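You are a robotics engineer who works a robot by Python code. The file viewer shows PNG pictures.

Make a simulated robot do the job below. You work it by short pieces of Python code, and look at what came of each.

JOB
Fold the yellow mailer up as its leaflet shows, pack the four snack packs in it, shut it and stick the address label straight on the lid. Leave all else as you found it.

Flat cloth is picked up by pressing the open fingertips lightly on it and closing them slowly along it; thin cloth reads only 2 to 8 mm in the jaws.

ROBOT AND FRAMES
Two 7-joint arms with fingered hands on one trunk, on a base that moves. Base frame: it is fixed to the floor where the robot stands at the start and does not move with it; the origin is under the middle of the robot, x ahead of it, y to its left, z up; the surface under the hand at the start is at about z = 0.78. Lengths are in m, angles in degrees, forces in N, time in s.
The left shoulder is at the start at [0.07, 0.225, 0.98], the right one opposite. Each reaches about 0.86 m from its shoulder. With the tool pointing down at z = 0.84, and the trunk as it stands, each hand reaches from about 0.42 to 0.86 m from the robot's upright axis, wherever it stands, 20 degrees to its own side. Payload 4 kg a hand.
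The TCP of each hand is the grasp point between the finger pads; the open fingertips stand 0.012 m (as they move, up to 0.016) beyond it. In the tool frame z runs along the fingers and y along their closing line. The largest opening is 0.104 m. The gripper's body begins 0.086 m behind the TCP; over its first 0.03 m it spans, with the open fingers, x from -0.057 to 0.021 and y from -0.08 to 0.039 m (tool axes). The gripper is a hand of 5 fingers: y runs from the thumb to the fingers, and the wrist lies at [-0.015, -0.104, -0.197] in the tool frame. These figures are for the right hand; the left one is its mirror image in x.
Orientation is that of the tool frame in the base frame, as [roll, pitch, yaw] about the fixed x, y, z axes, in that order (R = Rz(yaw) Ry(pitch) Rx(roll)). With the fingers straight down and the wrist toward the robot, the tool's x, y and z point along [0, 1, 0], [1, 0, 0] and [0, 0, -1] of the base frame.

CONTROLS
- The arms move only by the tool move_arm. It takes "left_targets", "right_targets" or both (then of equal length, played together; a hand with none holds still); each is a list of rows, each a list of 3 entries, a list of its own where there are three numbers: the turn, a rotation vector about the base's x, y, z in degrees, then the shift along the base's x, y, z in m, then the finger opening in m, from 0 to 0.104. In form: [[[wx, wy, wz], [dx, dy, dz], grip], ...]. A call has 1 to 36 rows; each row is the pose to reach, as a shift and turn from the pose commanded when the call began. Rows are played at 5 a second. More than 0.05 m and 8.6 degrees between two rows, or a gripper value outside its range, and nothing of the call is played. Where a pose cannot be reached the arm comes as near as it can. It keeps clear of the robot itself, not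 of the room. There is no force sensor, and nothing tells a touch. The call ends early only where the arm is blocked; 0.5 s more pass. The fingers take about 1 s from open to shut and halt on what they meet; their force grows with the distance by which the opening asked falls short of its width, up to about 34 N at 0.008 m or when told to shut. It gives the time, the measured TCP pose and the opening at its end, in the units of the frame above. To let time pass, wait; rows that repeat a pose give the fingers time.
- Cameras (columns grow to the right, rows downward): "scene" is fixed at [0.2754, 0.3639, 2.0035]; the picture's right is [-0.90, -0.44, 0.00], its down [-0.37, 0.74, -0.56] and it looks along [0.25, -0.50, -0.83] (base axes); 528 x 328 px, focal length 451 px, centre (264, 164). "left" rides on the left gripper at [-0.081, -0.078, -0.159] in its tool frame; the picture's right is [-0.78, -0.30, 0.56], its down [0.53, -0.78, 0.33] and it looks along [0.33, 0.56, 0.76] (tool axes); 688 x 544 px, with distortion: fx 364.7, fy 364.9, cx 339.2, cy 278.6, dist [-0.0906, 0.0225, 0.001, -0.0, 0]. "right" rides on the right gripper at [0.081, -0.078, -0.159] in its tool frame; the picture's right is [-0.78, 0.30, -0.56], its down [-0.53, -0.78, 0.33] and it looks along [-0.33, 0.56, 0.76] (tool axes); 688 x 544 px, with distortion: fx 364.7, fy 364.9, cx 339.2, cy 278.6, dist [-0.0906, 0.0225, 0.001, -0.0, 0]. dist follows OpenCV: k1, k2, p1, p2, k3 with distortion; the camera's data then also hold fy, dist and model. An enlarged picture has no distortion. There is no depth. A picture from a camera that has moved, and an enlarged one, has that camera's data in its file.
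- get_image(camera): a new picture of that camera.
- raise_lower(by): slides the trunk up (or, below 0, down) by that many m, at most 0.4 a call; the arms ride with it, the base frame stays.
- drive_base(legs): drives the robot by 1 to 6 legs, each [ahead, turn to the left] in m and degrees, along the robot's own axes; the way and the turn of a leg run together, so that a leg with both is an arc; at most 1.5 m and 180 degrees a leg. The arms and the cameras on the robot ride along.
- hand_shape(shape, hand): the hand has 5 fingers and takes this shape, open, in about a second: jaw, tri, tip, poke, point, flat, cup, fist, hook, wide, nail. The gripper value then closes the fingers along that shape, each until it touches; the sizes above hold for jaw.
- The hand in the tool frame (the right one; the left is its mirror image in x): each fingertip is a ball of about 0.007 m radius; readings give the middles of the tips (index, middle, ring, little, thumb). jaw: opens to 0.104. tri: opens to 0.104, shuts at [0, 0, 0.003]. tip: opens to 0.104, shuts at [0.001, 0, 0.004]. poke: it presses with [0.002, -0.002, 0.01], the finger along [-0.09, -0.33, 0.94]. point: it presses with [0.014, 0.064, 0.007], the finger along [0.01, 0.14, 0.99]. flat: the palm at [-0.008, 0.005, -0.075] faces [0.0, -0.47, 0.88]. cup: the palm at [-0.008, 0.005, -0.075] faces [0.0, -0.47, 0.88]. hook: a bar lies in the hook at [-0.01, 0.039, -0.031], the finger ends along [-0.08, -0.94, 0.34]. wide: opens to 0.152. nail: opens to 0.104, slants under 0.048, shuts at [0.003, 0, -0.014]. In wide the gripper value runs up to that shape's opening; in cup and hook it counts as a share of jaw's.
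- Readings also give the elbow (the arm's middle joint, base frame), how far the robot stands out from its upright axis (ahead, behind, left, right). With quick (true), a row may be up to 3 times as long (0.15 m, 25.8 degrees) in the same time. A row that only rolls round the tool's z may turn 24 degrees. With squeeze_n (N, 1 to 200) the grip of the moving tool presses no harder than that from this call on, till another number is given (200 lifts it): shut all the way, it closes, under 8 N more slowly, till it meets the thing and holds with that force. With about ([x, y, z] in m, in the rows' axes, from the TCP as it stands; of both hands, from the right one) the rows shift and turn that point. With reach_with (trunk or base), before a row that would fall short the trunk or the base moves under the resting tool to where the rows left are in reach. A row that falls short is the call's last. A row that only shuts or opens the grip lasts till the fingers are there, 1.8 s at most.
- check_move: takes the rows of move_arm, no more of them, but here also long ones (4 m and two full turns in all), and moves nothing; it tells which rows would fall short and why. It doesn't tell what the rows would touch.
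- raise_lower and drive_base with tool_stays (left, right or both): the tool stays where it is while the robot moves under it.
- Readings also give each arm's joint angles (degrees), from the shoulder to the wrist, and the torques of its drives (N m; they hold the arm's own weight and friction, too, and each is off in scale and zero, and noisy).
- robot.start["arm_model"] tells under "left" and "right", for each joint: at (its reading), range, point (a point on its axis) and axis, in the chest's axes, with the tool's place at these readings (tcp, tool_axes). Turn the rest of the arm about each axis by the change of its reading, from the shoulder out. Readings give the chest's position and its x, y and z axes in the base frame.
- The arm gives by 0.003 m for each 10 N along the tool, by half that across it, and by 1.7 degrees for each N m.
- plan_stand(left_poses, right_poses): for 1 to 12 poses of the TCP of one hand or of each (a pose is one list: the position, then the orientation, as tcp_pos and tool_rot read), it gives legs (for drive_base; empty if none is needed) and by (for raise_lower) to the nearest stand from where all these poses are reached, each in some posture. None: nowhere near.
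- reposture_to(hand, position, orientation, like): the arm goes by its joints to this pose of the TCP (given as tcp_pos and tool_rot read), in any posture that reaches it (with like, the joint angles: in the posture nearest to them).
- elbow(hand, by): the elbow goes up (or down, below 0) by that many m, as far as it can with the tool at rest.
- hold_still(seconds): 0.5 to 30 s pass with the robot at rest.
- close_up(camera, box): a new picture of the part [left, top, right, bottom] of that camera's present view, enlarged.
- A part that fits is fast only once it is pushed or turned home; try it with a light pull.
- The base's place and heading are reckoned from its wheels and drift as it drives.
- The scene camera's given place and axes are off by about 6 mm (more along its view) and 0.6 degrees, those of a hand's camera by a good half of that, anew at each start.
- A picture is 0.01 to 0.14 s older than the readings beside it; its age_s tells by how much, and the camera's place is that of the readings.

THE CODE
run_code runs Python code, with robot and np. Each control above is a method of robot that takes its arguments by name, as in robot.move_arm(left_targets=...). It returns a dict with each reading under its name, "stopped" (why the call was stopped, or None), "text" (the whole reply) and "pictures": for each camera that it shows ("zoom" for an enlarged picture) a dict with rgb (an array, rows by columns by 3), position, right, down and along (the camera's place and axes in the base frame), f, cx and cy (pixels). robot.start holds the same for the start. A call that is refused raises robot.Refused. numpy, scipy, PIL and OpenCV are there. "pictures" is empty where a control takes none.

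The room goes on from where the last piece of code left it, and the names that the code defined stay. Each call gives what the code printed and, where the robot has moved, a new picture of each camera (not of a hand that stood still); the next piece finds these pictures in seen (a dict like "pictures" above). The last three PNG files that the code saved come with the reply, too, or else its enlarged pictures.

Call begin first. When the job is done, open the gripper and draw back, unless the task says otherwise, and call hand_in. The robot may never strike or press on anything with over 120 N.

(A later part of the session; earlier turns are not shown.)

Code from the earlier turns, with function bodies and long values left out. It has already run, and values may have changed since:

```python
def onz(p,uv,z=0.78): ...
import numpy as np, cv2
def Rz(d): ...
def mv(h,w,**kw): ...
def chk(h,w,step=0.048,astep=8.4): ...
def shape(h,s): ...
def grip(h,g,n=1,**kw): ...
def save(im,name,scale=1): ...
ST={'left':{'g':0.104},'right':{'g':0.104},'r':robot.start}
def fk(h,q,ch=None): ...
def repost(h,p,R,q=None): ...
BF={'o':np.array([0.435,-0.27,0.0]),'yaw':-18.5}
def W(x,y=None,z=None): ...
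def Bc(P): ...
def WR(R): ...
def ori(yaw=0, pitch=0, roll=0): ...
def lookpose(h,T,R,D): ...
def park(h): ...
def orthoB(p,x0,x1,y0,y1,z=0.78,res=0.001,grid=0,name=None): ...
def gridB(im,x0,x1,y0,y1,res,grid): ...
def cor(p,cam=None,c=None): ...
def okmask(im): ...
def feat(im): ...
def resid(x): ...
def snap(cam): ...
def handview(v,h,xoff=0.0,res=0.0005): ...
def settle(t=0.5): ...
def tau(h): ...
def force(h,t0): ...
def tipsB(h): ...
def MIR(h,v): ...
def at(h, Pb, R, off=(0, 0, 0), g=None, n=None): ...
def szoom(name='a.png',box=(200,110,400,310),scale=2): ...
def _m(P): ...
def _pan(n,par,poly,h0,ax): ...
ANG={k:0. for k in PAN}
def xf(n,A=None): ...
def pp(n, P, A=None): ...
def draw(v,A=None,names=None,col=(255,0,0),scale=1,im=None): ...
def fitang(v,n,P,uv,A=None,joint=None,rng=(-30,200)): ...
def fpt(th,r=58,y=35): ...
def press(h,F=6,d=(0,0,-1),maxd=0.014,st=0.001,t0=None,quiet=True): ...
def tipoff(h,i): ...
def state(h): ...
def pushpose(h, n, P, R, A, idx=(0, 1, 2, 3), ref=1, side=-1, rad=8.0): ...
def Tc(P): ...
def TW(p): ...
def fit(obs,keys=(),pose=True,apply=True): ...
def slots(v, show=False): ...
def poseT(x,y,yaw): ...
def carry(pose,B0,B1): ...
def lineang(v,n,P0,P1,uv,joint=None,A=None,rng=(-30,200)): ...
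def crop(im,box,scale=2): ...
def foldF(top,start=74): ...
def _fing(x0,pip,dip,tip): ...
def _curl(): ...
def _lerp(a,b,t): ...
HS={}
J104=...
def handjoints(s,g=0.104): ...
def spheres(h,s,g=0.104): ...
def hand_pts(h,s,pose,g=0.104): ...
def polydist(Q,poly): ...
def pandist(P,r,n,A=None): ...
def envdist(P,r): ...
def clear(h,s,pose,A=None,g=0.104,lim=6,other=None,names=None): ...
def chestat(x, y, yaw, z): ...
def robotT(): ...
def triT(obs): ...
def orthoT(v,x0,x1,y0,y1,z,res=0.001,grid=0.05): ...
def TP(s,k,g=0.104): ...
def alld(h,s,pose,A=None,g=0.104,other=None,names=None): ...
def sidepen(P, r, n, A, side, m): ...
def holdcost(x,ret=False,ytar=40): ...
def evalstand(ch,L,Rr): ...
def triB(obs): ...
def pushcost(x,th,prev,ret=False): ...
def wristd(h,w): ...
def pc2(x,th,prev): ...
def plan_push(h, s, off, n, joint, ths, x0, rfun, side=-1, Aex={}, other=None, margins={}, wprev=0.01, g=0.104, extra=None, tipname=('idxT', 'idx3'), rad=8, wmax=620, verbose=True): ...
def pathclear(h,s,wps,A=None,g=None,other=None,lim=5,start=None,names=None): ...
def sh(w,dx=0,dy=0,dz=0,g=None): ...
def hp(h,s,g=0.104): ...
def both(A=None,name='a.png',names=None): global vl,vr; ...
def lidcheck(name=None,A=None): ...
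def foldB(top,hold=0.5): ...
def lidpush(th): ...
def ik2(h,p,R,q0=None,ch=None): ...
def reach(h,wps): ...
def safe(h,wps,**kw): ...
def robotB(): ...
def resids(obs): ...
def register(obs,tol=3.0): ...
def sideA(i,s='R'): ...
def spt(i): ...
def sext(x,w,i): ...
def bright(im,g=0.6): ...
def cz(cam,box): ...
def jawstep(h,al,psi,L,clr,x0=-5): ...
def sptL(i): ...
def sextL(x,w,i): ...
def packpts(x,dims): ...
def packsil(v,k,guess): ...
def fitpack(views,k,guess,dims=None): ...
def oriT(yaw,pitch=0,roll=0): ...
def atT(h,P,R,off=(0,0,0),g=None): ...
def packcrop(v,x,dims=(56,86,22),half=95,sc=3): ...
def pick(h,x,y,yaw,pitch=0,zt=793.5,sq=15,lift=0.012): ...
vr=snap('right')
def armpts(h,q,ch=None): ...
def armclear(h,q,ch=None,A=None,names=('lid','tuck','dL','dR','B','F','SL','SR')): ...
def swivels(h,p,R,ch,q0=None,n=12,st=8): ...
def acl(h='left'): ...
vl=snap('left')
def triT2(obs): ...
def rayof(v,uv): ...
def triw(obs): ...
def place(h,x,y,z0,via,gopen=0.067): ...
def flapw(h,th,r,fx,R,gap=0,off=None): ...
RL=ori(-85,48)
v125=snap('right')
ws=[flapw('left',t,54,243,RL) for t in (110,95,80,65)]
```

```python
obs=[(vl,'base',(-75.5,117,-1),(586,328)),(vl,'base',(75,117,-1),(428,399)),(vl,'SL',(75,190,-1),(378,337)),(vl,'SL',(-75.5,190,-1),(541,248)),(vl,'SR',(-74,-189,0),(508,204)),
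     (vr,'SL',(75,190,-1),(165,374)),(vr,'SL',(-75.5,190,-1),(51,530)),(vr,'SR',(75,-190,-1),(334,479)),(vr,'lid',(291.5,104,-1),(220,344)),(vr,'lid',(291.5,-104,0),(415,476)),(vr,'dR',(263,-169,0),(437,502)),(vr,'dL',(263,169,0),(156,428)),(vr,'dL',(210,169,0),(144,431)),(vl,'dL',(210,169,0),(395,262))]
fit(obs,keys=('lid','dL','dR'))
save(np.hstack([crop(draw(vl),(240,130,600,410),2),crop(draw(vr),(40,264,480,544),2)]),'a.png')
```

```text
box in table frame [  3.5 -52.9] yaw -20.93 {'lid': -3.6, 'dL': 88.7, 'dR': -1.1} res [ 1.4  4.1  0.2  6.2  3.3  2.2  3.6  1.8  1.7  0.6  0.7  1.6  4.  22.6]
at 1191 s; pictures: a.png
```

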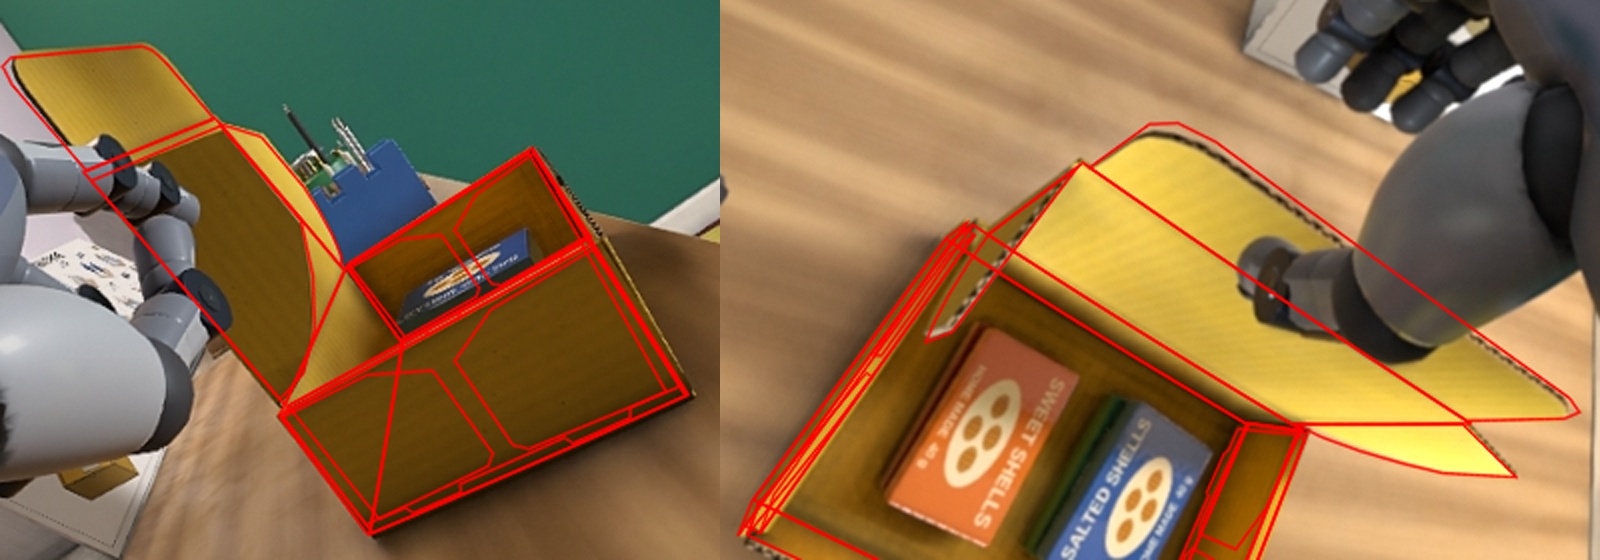

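```python
ANG['tuck']=2
wr=[at('right',(20,-60,1110),ori(15,0)),at('right',(-10,-200,1060),ori(45,0)),at('right',(-30,-260,980),ori(75,15))]
print(pathclear('right','jaw',wr,lim=20),reach('right',wr))
safe('right',wr,step=0.03);acl('right');shape('right','point')
PTR2=tipoff('right',0);RR=ori(85,48)
wr=[at('right',(40,-250,960),RR,PTR2),at('right',(100,-210,952),RR,PTR2)]
print(pathclear('right','point',wr,lim=25),reach('right',wr))
safe('right',wr,step=0.03);acl('right')
safe('left',[at('left',(-30,270,970),ori(-70,15))],step=0.03);shape('left','jaw')
wl=[at('left',(-10,210,1060),ori(-45,0),g=0.045),at('left',(10,60,1110),ori(-15,0)),at('left',(85,-70,1100),ori(0,0))]
print(pathclear('left','jaw',wl,lim=20),reach('left',wl))
safe('left',wl,step=0.03);acl()
both()
```

```text
clear ['13', '3', '19']
right pos [ 0.2331 -0.5026  0.9785] err mm [ 1.8  0.6 -1.5] deg 0.2 gap 0.0445 q [52.8, 88.4, -82.7, 124.5, 124.2, -28.1, -68.0]
right elbow T [-457. -522. 1271.] q [52.8, 88.4, -82.7, 124.5, 124.2, -28.1, -68.0] ('dR', 278)
clear ['30', '28']
right pos [ 0.344  -0.5872  0.9048] err mm [0.7 1.  1.6] deg 0.1 gap 0.0 q [26.8, 46.3, -40.1, 59.9, 147.6, -76.2, -111.2]
right elbow T [-337. -448. 1082.] q [26.8, 46.3, -40.1, 59.9, 147.6, -76.2, -111.2] ('table', 131)
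left pos [ 0.5707 -0.0971  0.9701] err mm [ 0.3 -1.2  0.1] deg 0.3 gap 0.0001 q [22.3, 76.2, -40.4, 105.0, 124.5, -52.1, -76.2]
clear ['18', '11', '17']
left pos [ 0.441  -0.4308  1.0994] err mm [-0.2 -0.  -0.6] deg 0.4 gap 0.0454 q [74.0, 8.7, -72.0, 105.4, 40.1, -102.7, 75.4]
left elbow T [  30.  190. 1201.] q [74.0, 8.7, -72.0, 105.4, 40.1, -102.7, 75.4] ('tuck', 170)
at 1207 s; pictures: scene, right, left, a.png
```

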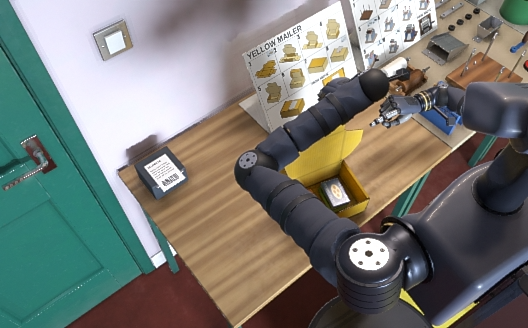

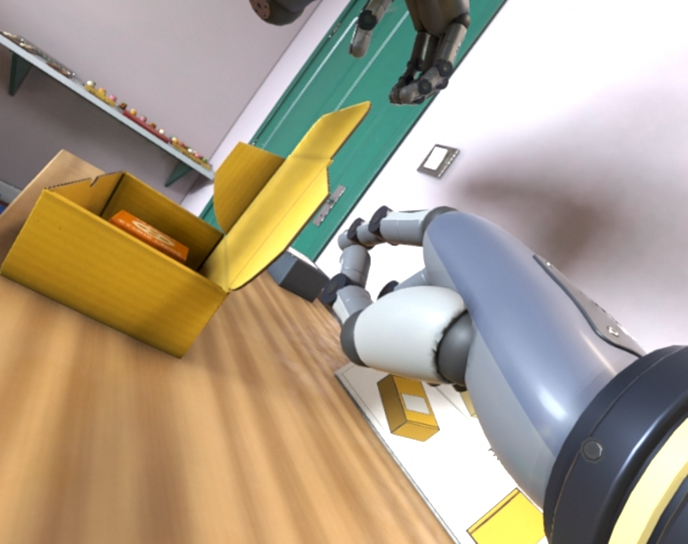

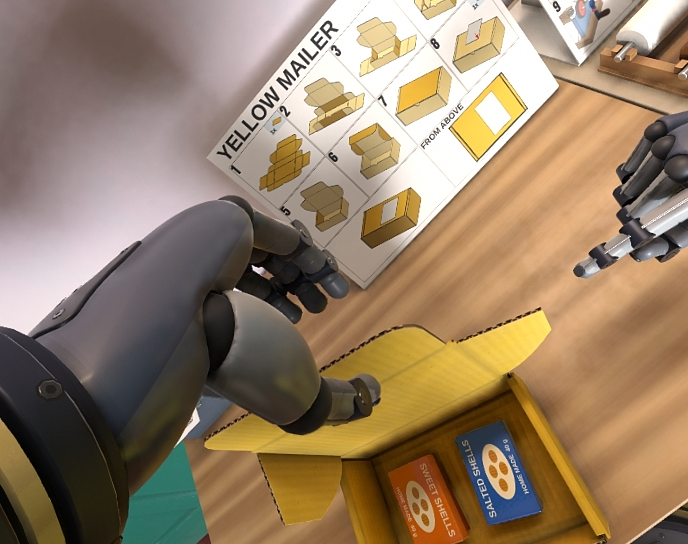

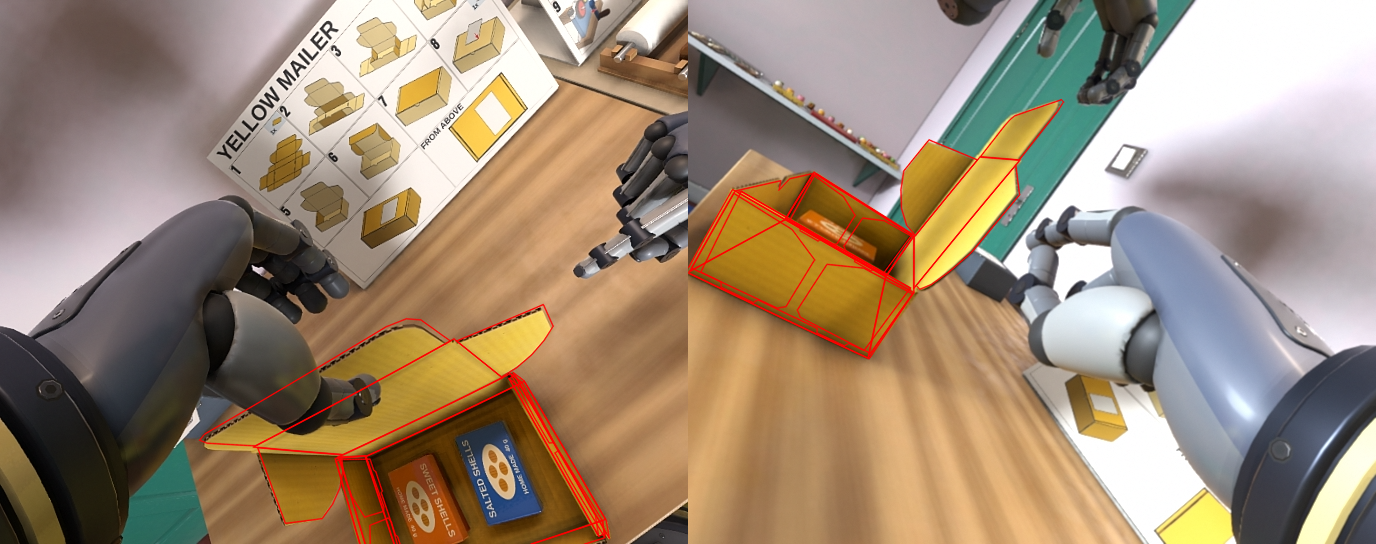

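```python
c=pp('tuck',(302,-70,0));print(c);R0=ori(0,0);xc=c[0]+1
safe('left',[at('left',(xc,-70,1080),R0,g=0.04),at('left',(xc,-70,1012),R0)],step=0.015,verbose=False);settle()
grip('left',0.012,verbose=False,squeeze_n=200);grip('left',0.0,verbose=False);settle(0.6);state('left')
w0=flapw('right',0,54,243,RR,gap=12,off=PTR2)
print(pathclear('right','point',[sh(w0,0,-35),w0],lim=10))
ws=[sh(w0,0,-35),w0]+[flapw('right',t,54,243,RR,off=PTR2) for t in (0,15,30,45,65)]
safe('right',ws,step=0.008,verbose=True);settle();state('left')
both({'dR':65})
```

```text
[  87.3319  -70.     1009.8141]
left tcp [  89.8  -73.2 1012.7] cmd [  88.3  -70.  1012. ] gap 0.0064 tips [[99.0, -80.1, 1009.8], [98.9, -63.4, 1010.9], [96.8, -46.5, 1012.6], [97.6, -30.9, 1026.5], [86.8, -74.7, 1012.1]]
dR:idx2=9@8/8
right pos [ 0.3434 -0.4904  0.9053] err mm [-0.5 -0.5 -0.5] deg 0.4 gap 0.0 q [12.0, 45.9, -32.1, 82.8, 140.5, -61.6, -105.6]
left tcp [  89.5  -73.3 1012.2] cmd [  88.3  -70.  1012. ] gap 0.0059 tips [[97.3, -79.8, 1009.5], [98.6, -63.5, 1010.4], [96.5, -46.6, 1012.2], [97.8, -30.0, 1024.1], [86.5, -74.8, 1011.6]]
at 1217 s; pictures: scene, right, left, a.png
```

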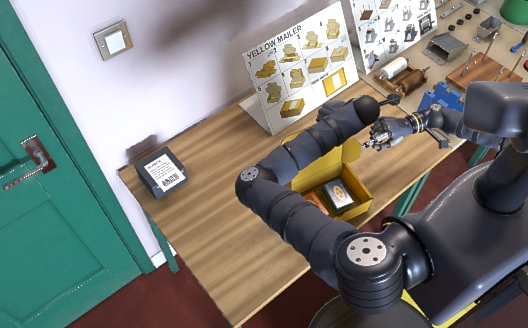

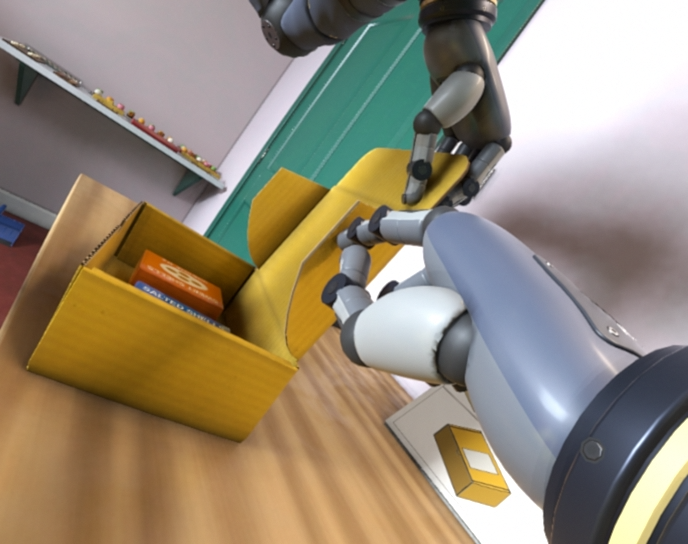

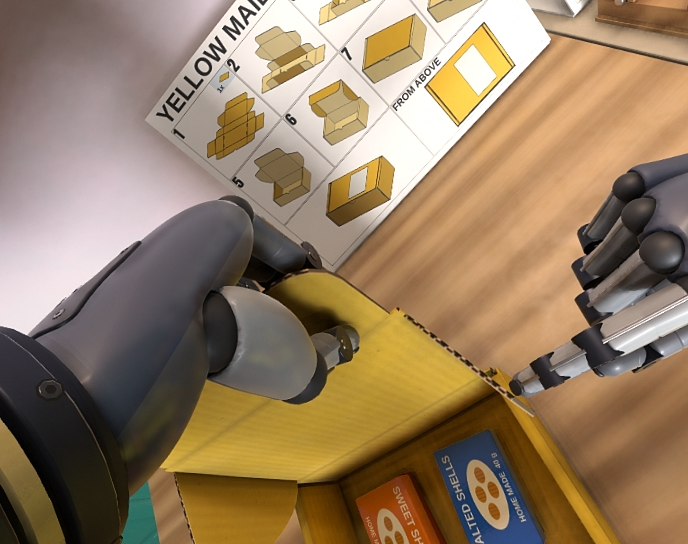

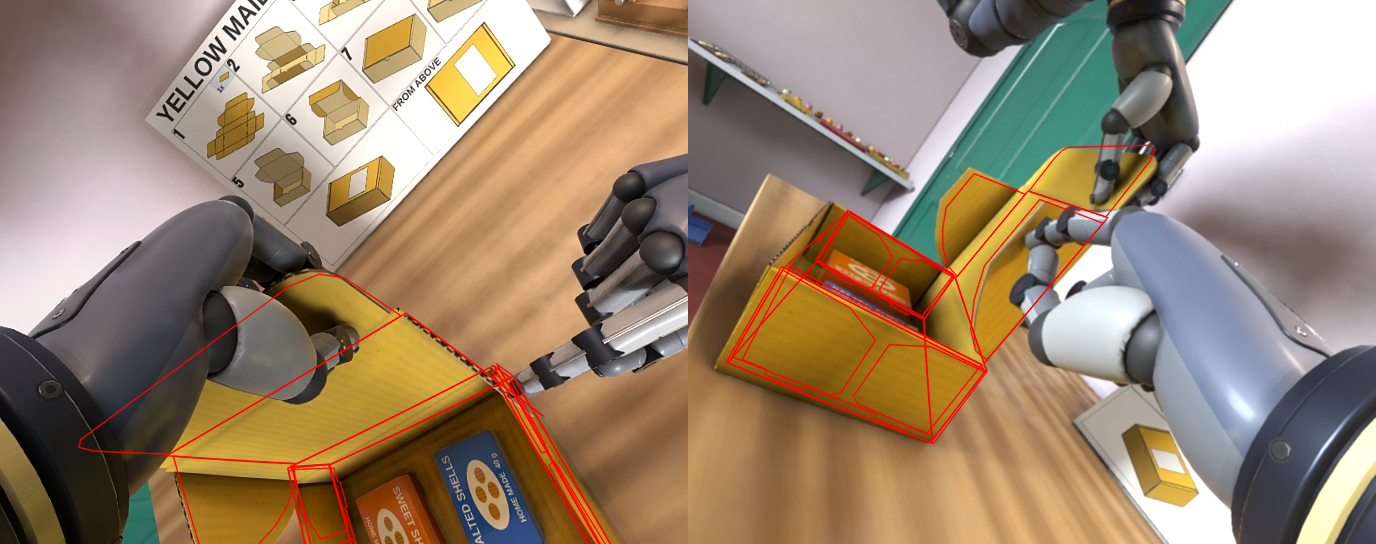

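```python
ANG['dR']=65
obs=[(vr,'base',(-75.5,-117,-1),(27,370)),(vr,'base',(75,-117,-1),(241,442)),(vr,'SR',(75,-190,-1),(299,367)),(vr,'SR',(-75.5,-190,-1),(80,266)),(vr,'SL',(-74,189,0),(143,202)),
     (vl,'lid',(291.5,-104,-1),(396,308)),(vl,'lid',(291.5,104,0),(163,471)),(vl,'dR',(263,-169,0),(534,414)),(vr,'dL',(263,169,0),(281,168)),(vr,'dR',(263,-169,0),(358,201))]
dl=ANG['dL'];fit(obs,keys=('lid','dR'))
ws=[flapw('right',t,54,243,RR,off=PTR2) for t in (75,87,100,112,125)]
safe('right',ws,step=0.006,verbose=False);settle(0.5)
v125=snap('left')
ws=[flapw('right',t,54,243,RR,off=PTR2) for t in (110,95,80,65)]
safe('right',ws,step=0.008,verbose=False);settle(0.5)
both({'dR':88})
save(np.hstack([crop(draw(v125,{'dR':125}),(300,280,570,544),2),crop(draw(vl,{'dR':88}),(300,280,570,544),2)]),'b.png')
```

```text
box in table frame [ -7.5 -52.3] yaw -17.14 {'lid': -6.4, 'dR': 65.8} res [ 1.7  0.1  3.   4.6  1.8  2.3  2.8 22.4  3.   1.5]
at 1225 s; pictures: scene, right, a.png, b.png
```

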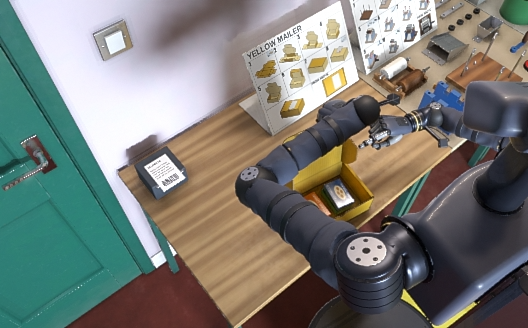

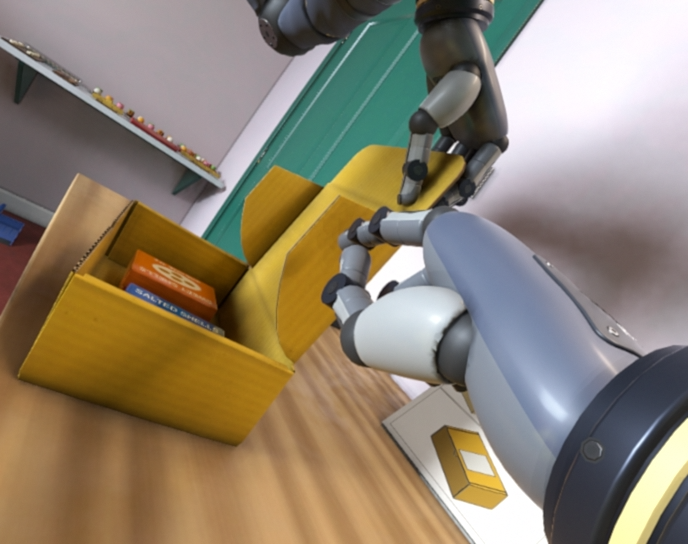

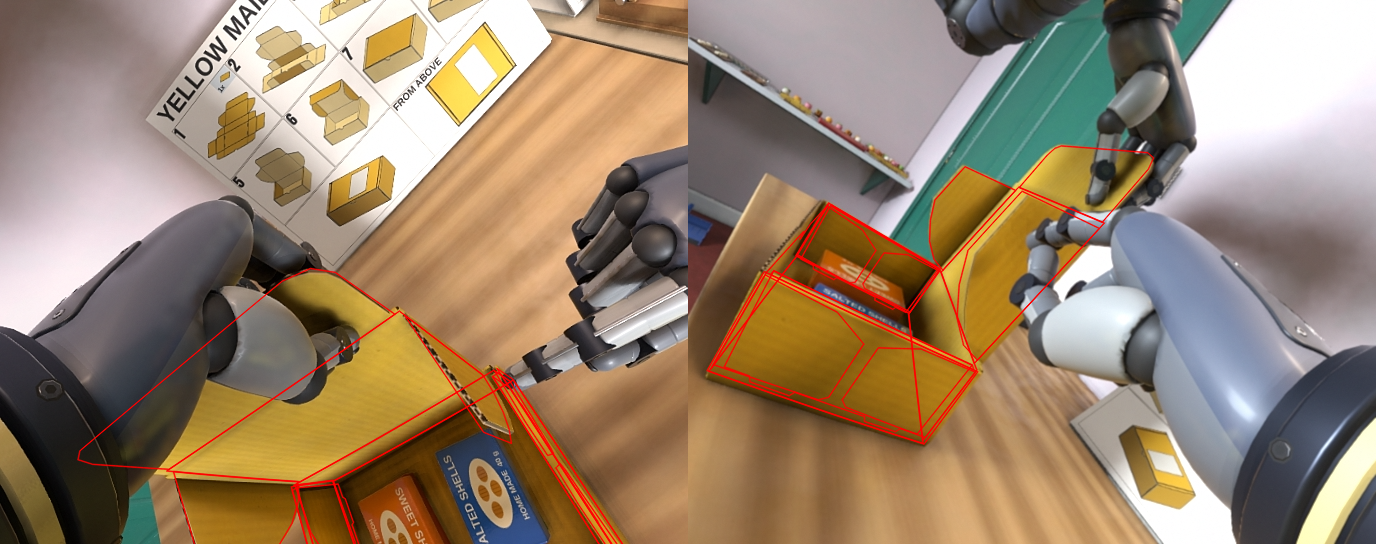

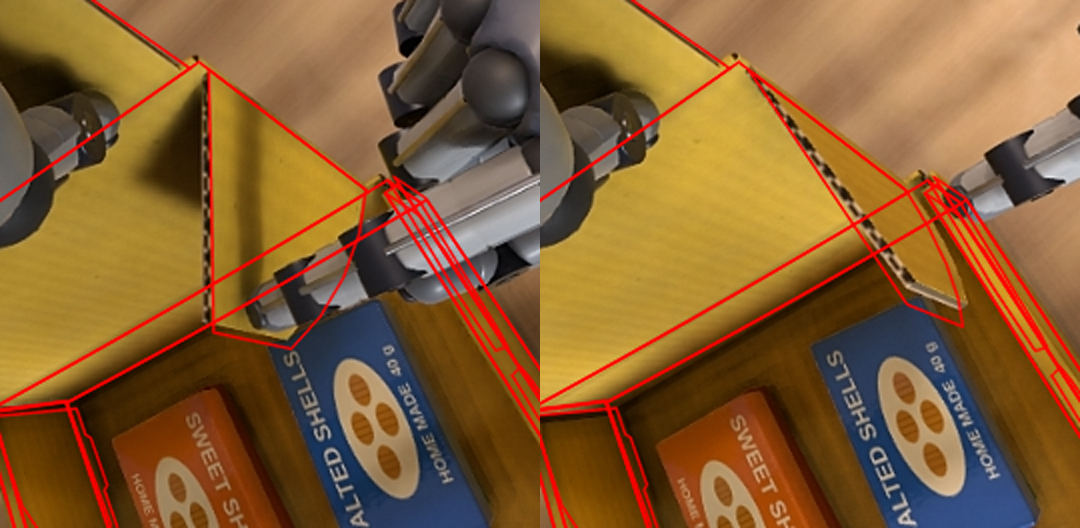

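```python
grip('left',0.045,verbose=False);settle(0.5)
mv('left',(ST['left']['p']+[0,0,0.09],None),step=0.015,verbose=False)
mv('right',sh((ST['right']['p'],ST['right']['R']),-10,-70,0),verbose=False)
ANG['dR']=87
both()
```

```text
at 1231 s; pictures: scene, right, left, a.png
```

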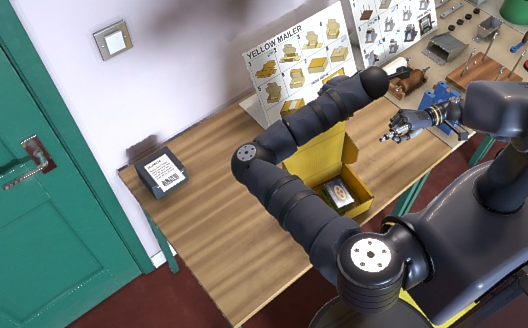

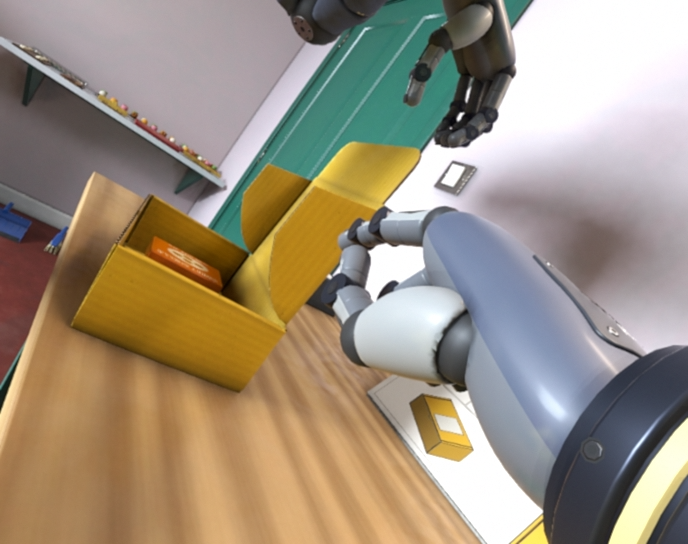

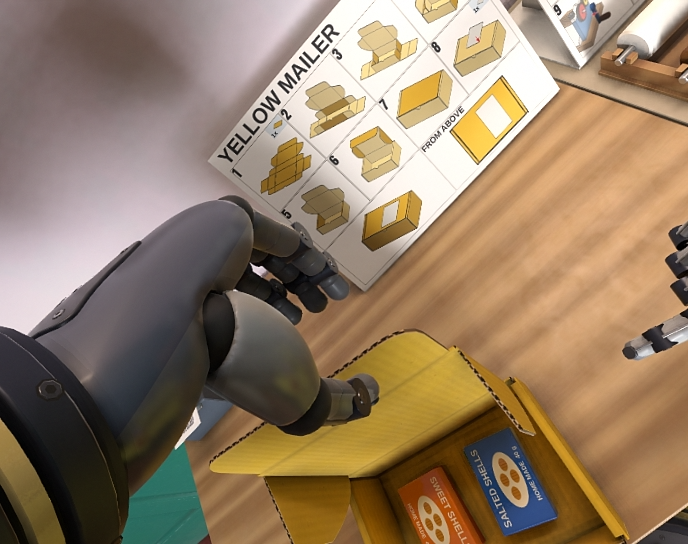

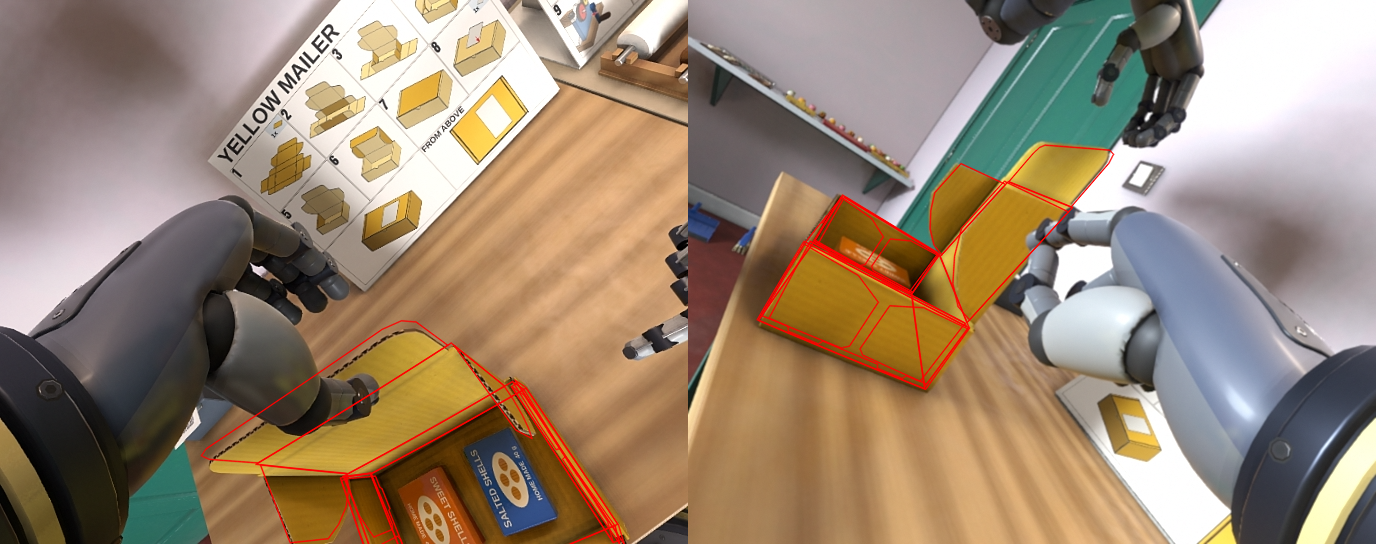

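```python
obs=[(vr,'base',(-75.5,-117,-1),(72,326)),(vr,'base',(75,-117,-1),(239,392)),(vr,'SR',(75,-190,-1),(286,330)),(vr,'SR',(-75.5,-190,-1),(115,243)),(vr,'SL',(-74,189,0),(149,195)),
     (vl,'lid',(291.5,-104,-1),(452,346)),(vl,'dR',(263,-169,0),(526,435)),(vr,'dL',(263,169,0),(270,163)),(vl,'SR',(75,-190,-1),(513,377)),(vl,'SR',(-75.5,-190,-1),(629,534)),(vl,'dL',(263,169,0),(292,543)),(vl,'tuck',(357,-92,0),(415,329)),(vl,'tuck',(357,92,0),(210,464))]
fit(obs,keys=('lid','dR','dL','tuck'))
wl=[at('left',(20,60,1115),ori(-15,0)),at('left',(-20,200,1070),ori(-40,5))]
print(pathclear('left','jaw',wl,lim=20));safe('left',wl,step=0.03,verbose=False);acl()
Rp=ori(25,15)
wr=[at('right',(-60,-230,950),ori(65,30),PTR2),at('right',(-115,-120,900),ori(40,20),PTR2),at('right',(-105,-25,850),Rp,PTR2),at('right',(-95,-20,815),Rp,PTR2)]
wp=[at('right',(-84+30,-20,815),Rp,PTR2)]
print(pathclear('right','point',wr,lim=15),reach('right',wr+wp),clear('right','point',at('right',(-83.5,-20,815),Rp,PTR2),lim=8))
```

```text
box in table frame [ -7.2 -57.3] yaw -16.88 {'lid': -3.3, 'dR': 87.2, 'dL': 83.5, 'tuck': 1.9} res [3.5 1.9 1.2 2.5 6.5 6.8 2.5 1.9 5.1 4.1 5.4 8.8 2.8]
clear
left elbow T [-139.  535. 1263.] q [59.3, 80.5, -65.2, 138.7, 69.3, -49.5, 19.7] ('tuck', 290)
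F:idxT=13@54/54 ['25', '7', '15', '23', '25'] F:idxT=1
at 1233 s; pictures: scene, left
```

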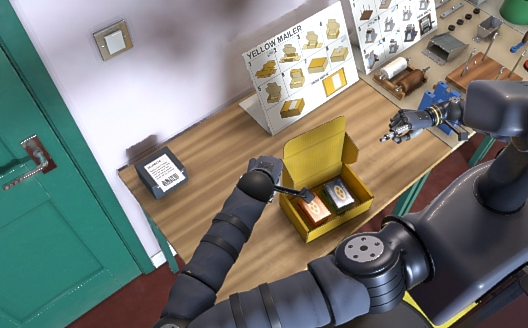

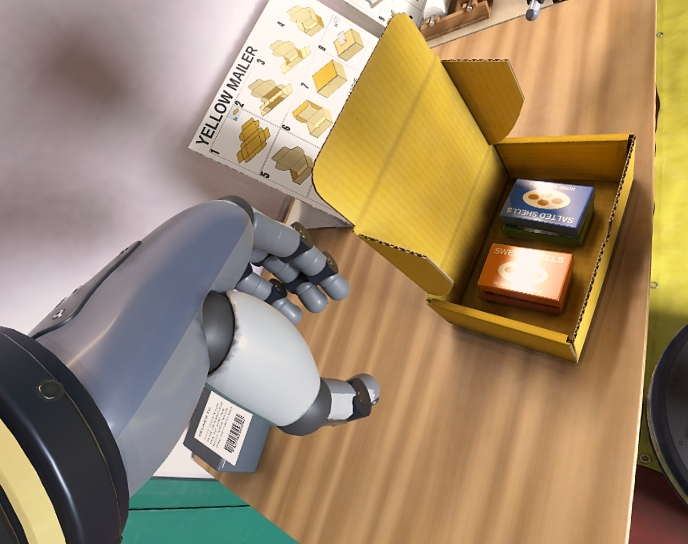

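```python
Rp=ori(55,15,-8)
print(Bc(BF['o']+Rp[:,2]))
wr=[at('right',(-50,-230,945),ori(70,30),PTR2),at('right',(-110,-140,890),ori(60,20),PTR2),at('right',(-105,-25,850),Rp,PTR2),at('right',(-95,-15,818),Rp,PTR2)]
wp=[at('right',(-84+30,-15,818),Rp,PTR2)]
print(pathclear('right','point',wr,lim=15),reach('right',wr+wp),clear('right','point',at('right',(-83.5,-15,818),Rp,PTR2),lim=8))
Rp2=ori(55,15,8);print(clear('right','point',at('right',(-83.5,-15,818),Rp2,PTR2),lim=8))
```

```text
[ 0.261   0.1301 -0.9565]
F:lit1=3@49/49 TR:lit2=15@49/49 IR:lit2=15@49/49 ['34', '17', '15', '22', '26'] F:lit1=-7 TR:lit2=6 IR:lit2=6 eFR:lit2=7
F:ring2=-9 IR:lit2=-5 eFR:lit2=-5 SR:lit3=-3 TR:lit1=4
at 1233 s; pictures: none, as the robot has not moved
```

```python
Rp=ori(38,30,0)
wr=[at('right',(-50,-230,945),ori(70,35),PTR2),at('right',(-105,-150,890),ori(55,30),PTR2),at('right',(-105,-25,850),Rp,PTR2),at('right',(-95,-15,822),Rp,PTR2)]
wp=[at('right',(-84+30,-15,822),Rp,PTR2)]
print(pathclear('right','point',wr,lim=15),reach('right',wr+wp),clear('right','point',at('right',(-83.5,-15,822),Rp,PTR2),lim=8))
if safe('right',wr,step=0.025):
    acl('right');mv('right',wp,step=0.005);mv('right',[wr[-1],at('right',(-105,-60,880),Rp,PTR2),wr[1]],step=0.02,verbose=False)
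vl=snap('left');save(vl,'a.png',2)
```

```text
F:idxT=13@50/50 ['34', '20', '21', '27', '32'] F:idxT=1
right pos [ 0.2672 -0.2957  0.7905] err mm [-1.1  0.7  1.8] deg 0.1 gap 0.0 q [-28.9, 30.9, -40.0, 112.3, 113.1, 12.3, -106.5]
right elbow T [-557. -318. 1024.] q [-28.9, 30.9, -40.0, 112.3, 113.1, 12.3, -106.5] ('SR', 165)
right pos [ 0.3005 -0.3174  0.789 ] err mm [-1.1  2.9  0.3] deg 0.2 gap 0.0 q [-18.6, 33.9, -45.6, 110.1, 122.5, 15.9, -108.4]
at 1243 s; pictures: scene, right, a.png
```

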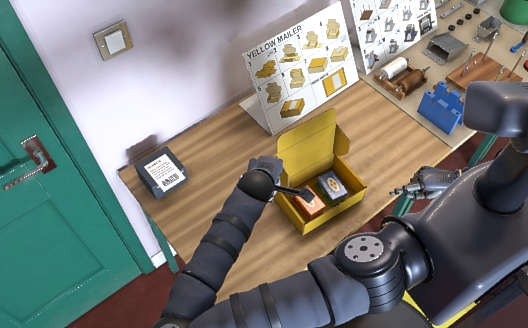

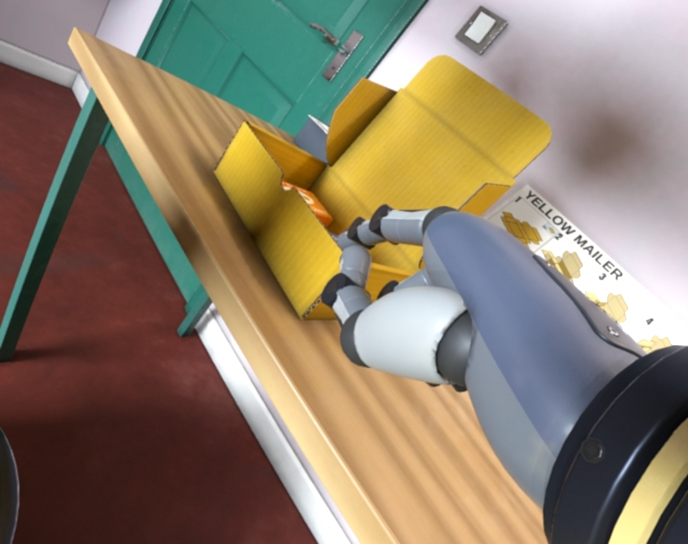

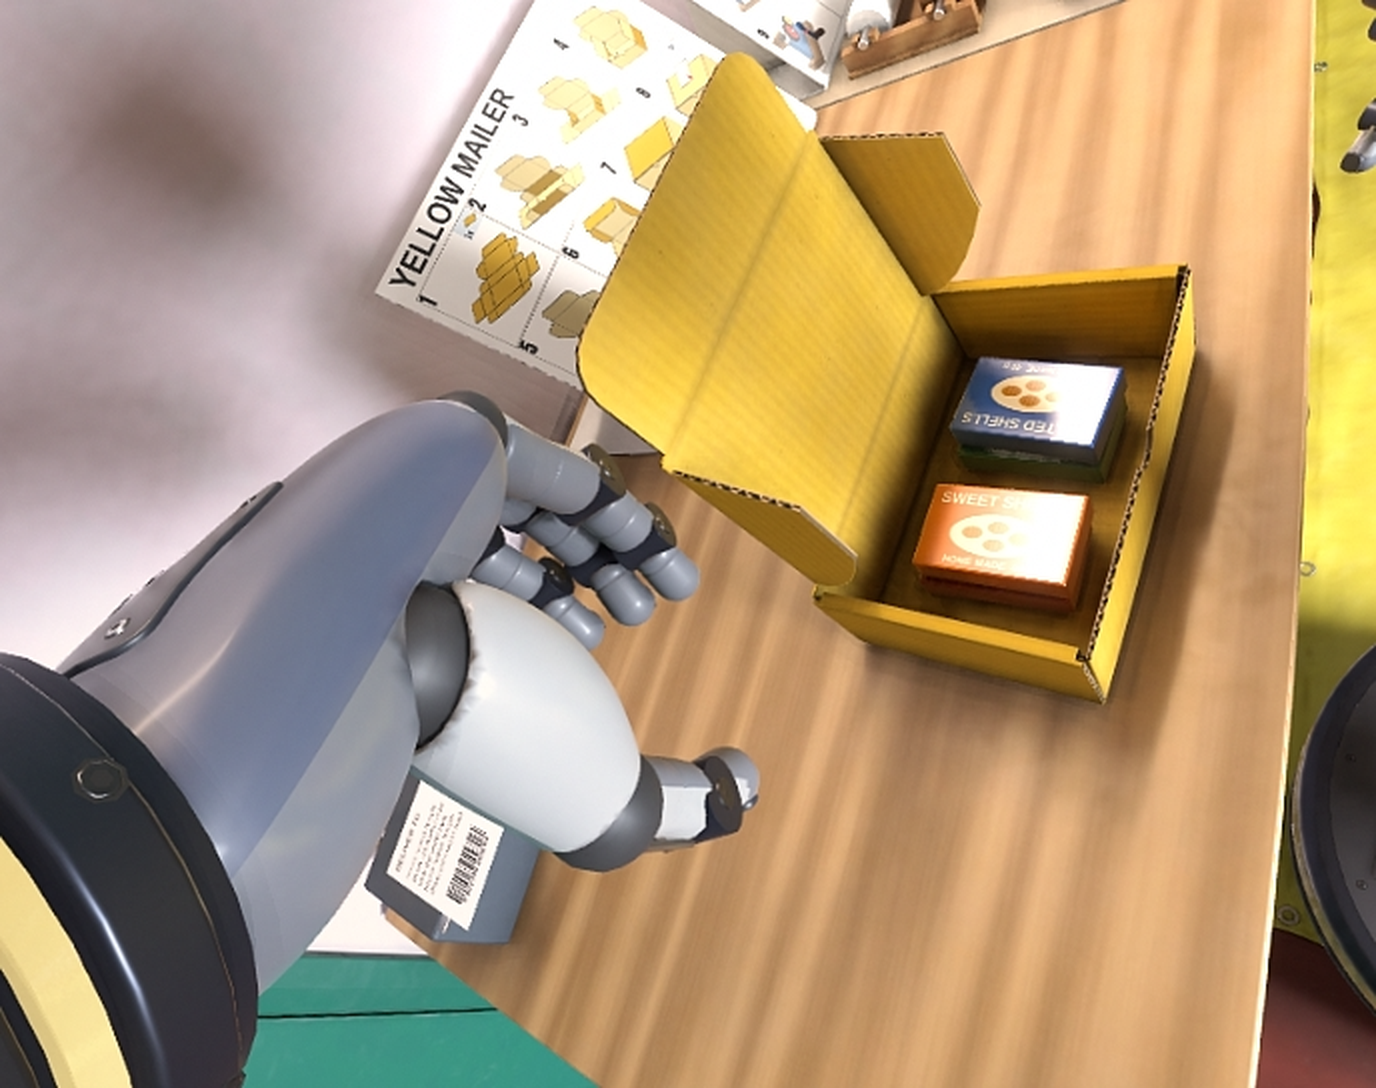

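```python
vr=snap('right')
H2=lambda u,v:((u-0.5)/2,(v-0.5)/2)
obs=[(vl,'base',(-75.5,117,-1),H2(1105,703)),(vl,'base',(75,117,-1),H2(862,643)),(vl,'SL',(75,190,-1),H2(813,598)),(vl,'SL',(-75.5,190,-1),H2(1078,662)),(vl,'SR',(-75.5,-190,-1),H2(1186,265)),
 (vl,'lid',(291.5,104,0),H2(664,462)),(vl,'dR',(263,-169,0),H2(943,133)),(vl,'dR',(210,-169,0),H2(980,208)),(vl,'dL',(263,169,0),H2(798,505)),(vl,'dL',(210,169,0),H2(855,555)),
 (vr,'base',(-75.5,-117,-1),(303,319)),(vr,'base',(-75.5,117,-1),(215,172)),(vr,'SL',(-75.5,189,0),(245,120)),(vr,'dL',(263,169,0),(363,77)),(vr,'lid',(291.5,-104,0),(516,181)),(vr,'dR',(263,-169,0),(486,183))]
fit(obs,keys=('lid','dR','dL'))
save(np.hstack([crop(draw(vl),(270,10,620,370),2),crop(draw(vr),(200,10,570,370),2)]),'a.png')
for nm,uvs in {'orange':[(938,484),(1088,493),(1066,586),(912,565)],'blue':[(978,358),(1125,366),(1090,451),(950,428)]}.items():
    print(nm,[np.round(Bc(onz(vl,H2(*uv),0.8265))[:2]*1000).tolist() for uv in uvs])
```

```text
box in table frame [ 22.8 -62.8] yaw -12.44 {'lid': -3.9, 'dR': 85.5, 'dL': 86.8} res [2.1 1.8 1.4 0.4 2.7 1.8 1.7 1.9 0.4 0.9 3.1 3.7 1.5 2.7 3.1 1.8]
orange [[36.0, 18.0], [-51.0, 15.0], [-53.0, 71.0], [35.0, 74.0]]
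blue [[38.0, -76.0], [-52.0, -69.0], [-46.0, -12.0], [41.0, -22.0]]
at 1243 s; pictures: scene, a.png
```

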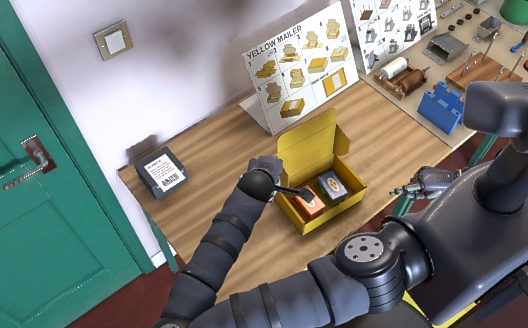

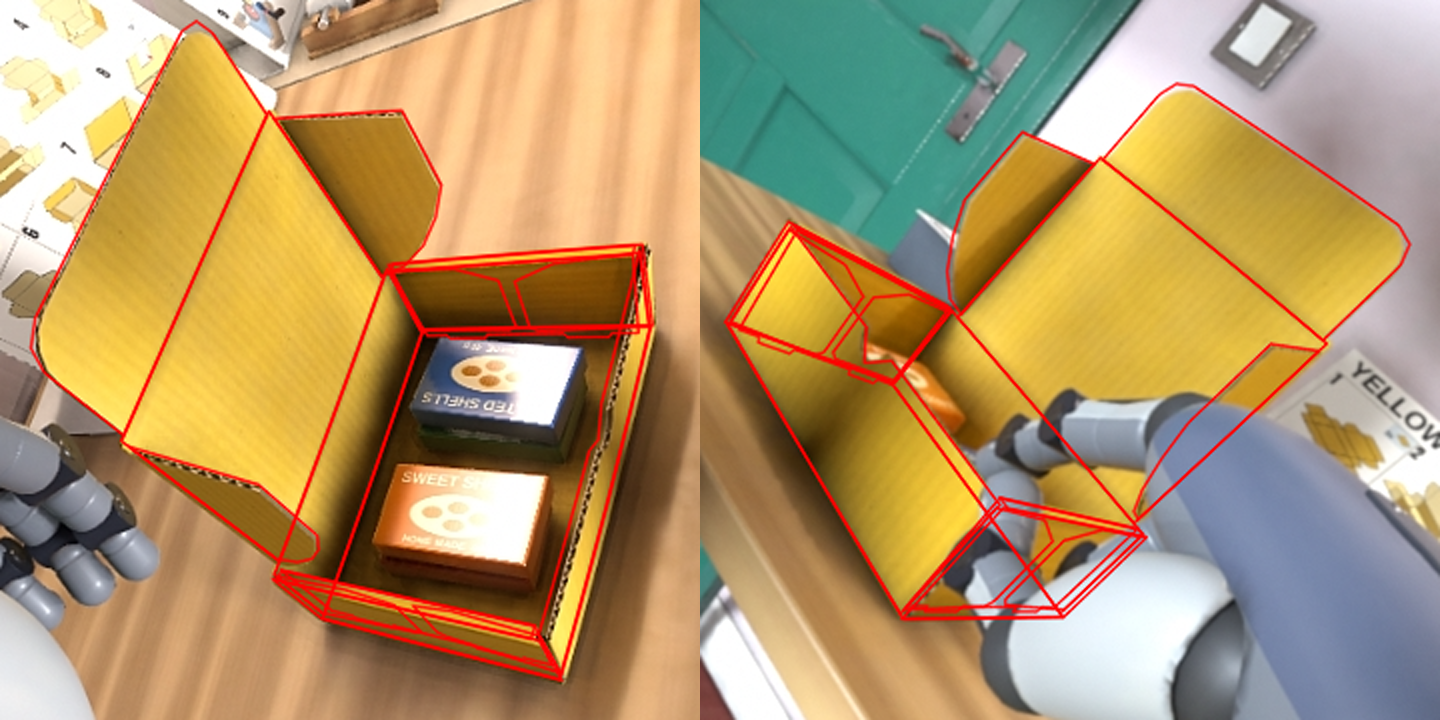

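```python
shape('left','wide');grip('left',0.125,verbose=False);settle(0.8)
TL_=np.array(ST['r']['left_fingertips'])*1000;print(TL_,ST['r']['left_finger_gap'])
tw=(0.125-0.104)/0.048
HS['w125']={k:np.array(v) for k,v in _lerp(J104,HS['wide'],tw).items()}
print({k:np.round(v[-1],1) for k,v in HS['w125'].items()})
def supp(yaw,zf,yth,gapf=0.0,zth=833.5):
    # thumb tip at height zth, nearest finger touches the lid's inner face, pitch solved from zf
    best=None
    for pitch in np.arange(30,80,0.25):
        R=ori(yaw,pitch);T=TL_@R.T@Rz(BF['yaw']);d=abs(T[1,2]-T[4,2]-(zf-zth))
        if best is None or d<best[0]: best=(d,pitch,R,T)
    _,pitch,R,T=best;Rn,t=xf('lid');N=Rn[:,2]
    p=np.array([0,yth-T[4,1],zth-T[4,2]]);dist=((p+T[:4]-t)@N).min();p[0]+=(8+gapf-dist)/N[0]
    return (W(p/1000),R,None,None),pitch,p+T
for zf in (940,945,950):
    w,pitch,T=supp(-3,zf,30);print(zf,pitch,np.round(T).tolist(),reach('left',[w]))
    for a in (2,90,105,115): print('   ',a,clear('left','w125',w,{'tuck':a},lim=10))
```

```text
[[ -6.2  68.6  -3.3]
 [ 11.2  70.7  -2.3]
 [ 28.9  70.7  -5.6]
 [ 43.7  66.7 -26.8]
 [ -0.4 -69.4  -4.7]] 0.1239
{'th': array([  0. , -69.9,  -5.2]), 'idx': array([ 6. , 69.5, -4. ]), 'mid': array([-11.4,  69.5,  -3.4]), 'ring': array([-27.6,  69.9,  -7.4]), 'lit': array([-44.3,  66.2, -26.9])}
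940 50.5 [[72.0, 20.0, 939.0], [75.0, 37.0, 940.0], [73.0, 55.0, 942.0], [55.0, 70.0, 953.0], [-17.0, 30.0, 834.0]] ['43']
    2 lid:midT=2
    90 lid:midT=2
    105 lid:midT=2
    115 tuck:mid1=1 lid:midT=2
945 53.75 [[72.0, 20.0, 944.0], [75.0, 37.0, 945.0], [73.0, 55.0, 947.0], [55.0, 71.0, 956.0], [-10.0, 30.0, 834.0]] ['45']
    2 lid:midT=2
    90 lid:midT=2
    105 lid:midT=2 tuck:mid1=10
    115 tuck:mid1=-2 lid:midT=2
950 57.25 [[73.0, 20.0, 949.0], [75.0, 38.0, 950.0], [74.0, 55.0, 952.0], [54.0, 71.0, 960.0], [-3.0, 30.0, 834.0]] ['44']
    2 lid:midT=2
    90 lid:midT=2
    105 lid:midT=2 tuck:mid1=7
    115 tuck:mid1=-4 lid:midT=2
at 1247 s; pictures: scene, left
```

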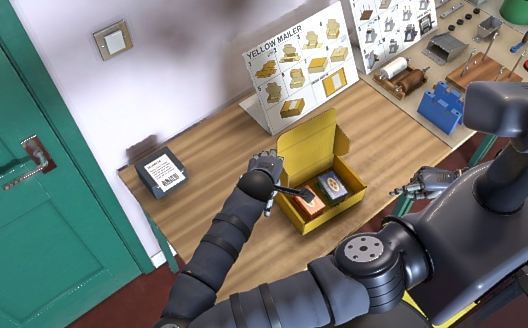

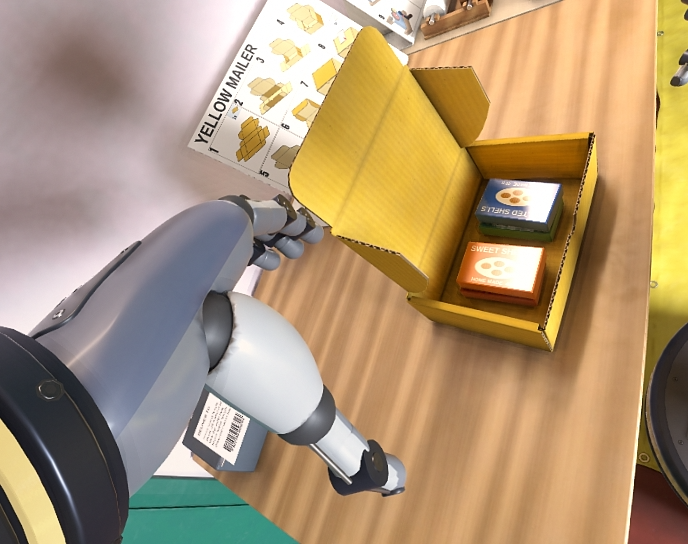

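```python
wS,pitch,T=supp(-3,940,38,gapf=1.0)
app=[at('left',(-60,170,1050),ori(-25,25)),sh(wS,-80,20,120),sh(wS,-35,0,50),sh(wS,-4,0,8)]
print(pathclear('left','w125',app,lim=15),reach('left',app+[wS]));print(chk('left',app+[wS])[:200])
oth=hand_pts('left','w125',wS)
def tuckw(a,s,y,R,gap=0,A=None,h='right',off=None):
    return at(h,pp('tuck',(291.5+s,y,-8-gap),{**(A or {}),'tuck':a}),R,PTR2 if off is None else off)
print(Bc(BF['o']+ori(80,10,10)[:,2]))
for a,roll in ((0,10),(20,5),(45,0),(70,-10),(90,-15),(100,-20),(112,-25)):
  for yaw,pt in ((75,10),):
    for sg in (1,-1):
      R=ori(yaw,pt,roll*sg);w=tuckw(a,54,30,R);print(a,roll*sg,reach('right',[w]),clear('right','point',w,{'tuck':a},lim=12,other=oth))
```

```text
lid:midT=7@41/41 ['X129', '12', '29', '40', '42']
left hand would fall short: row 1, 2, 3, 4 (row 1: joint 4 at its end (1 is at the shoulder); short by 0.032 m and 21.0 degrees; another posture of the arm reaches the last pose; with reach_with the r
[-0.1413  0.1986 -0.9698]
0 10 ['54'] tuck:thT=-3
0 -10 ['42'] tuck:idx2=-6
20 5 ['49'] tuck:th3=-3
20 -5 ['18'] tuck:th3=-1
45 0 ['21'] tuck:idxT=-1
45 0 ['21'] tuck:idxT=-1
70 -10 ['30'] tuck:idxT=-1
70 10 ['45'] tuck:idxT=-1
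90 -15 ['26'] tuck:idxT=-1
90 15 ['48'] tuck:idxT=-1
100 -20 ['24'] tuck:idxT=-1
100 20 ['50'] tuck:idxT=-1 lid:lit1=8
112 -25 ['22'] tuck:idxT=-1 hand:idxT=2
112 25 ['46'] tuck:lit2=-9 lid:lit2=-9 hand:idxT=2
at 1247 s; pictures: scene
```

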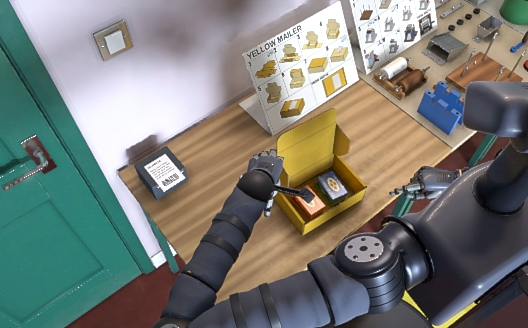

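```python
print(robotB(),np.round(Bc(wS[0])*1000))
app=[at('left',(-40,210,985),ori(-30,25)),at('left',(-55,130,955),ori(-15,40)),sh(wS,-75,5,62),sh(wS,-35,0,42),sh(wS,-4,0,8)]
print(pathclear('left','w125',app,lim=15),reach('left',app+[wS]));print(chk('left',app+[wS])[:200])
arc=[(2,12),(20,8),(45,3),(70,-3),(90,-8),(100,-12),(110,-15)]
for a,roll in arc:
    R=ori(85,8,roll);w=tuckw(a,54,25,R);print(a,roll,reach('right',[w]),clear('right','point',w,{'tuck':a},lim=12,other=oth))
R=ori(85,8,12);w0=tuckw(2,54,25,R,gap=14)
wr=[at('right',(-40,-230,990),ori(60,25),PTR2),at('right',(60,-190,1090),ori(75,12),PTR2),sh(w0,5,-60,50),w0]
print(pathclear('right','point',wr,lim=20),reach('right',wr));print(chk('right',wr)[:200])
```

```text
(array([-443.,   -1.]), np.float64(-2.1)) [ 30.  36. 884.]
lid:midT=7@46/46 ['4', '8', '24', '31', '40', '40']
every row is in reach
left fingertips at the last pose, as now bent (base frame): [[0.511, -0.352, 0.94], [0.522, -0.339, 0.94], [0.528, -0.323, 0.942], [0.523, -0.301, 0.953], [0.441, -0.298, 0.834]]
2 12 ['38'] tuck:th2=-7
20 8 ['42'] tuck:th2=-3
45 3 ['49'] tuck:idxT=-1
70 -3 ['43'] tuck:idxT=-1
90 -8 ['38'] tuck:idxT=-1
100 -12 ['35'] tuck:idxT=-1
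110 -15 ['34'] tuck:idxT=-1 hand:idxT=7
tuck:th2=6@76/76 ['31', '38', '27', '35']
every row is in reach
right fingertips at the last pose, as now bent (base frame): [[0.545, -0.376, 1.051], [0.528, -0.458, 1.092], [0.539, -0.471, 1.094], [0.549, -0.479, 1.096], [0.526, -0.406, 1.07
at 1247 s; pictures: scene
```

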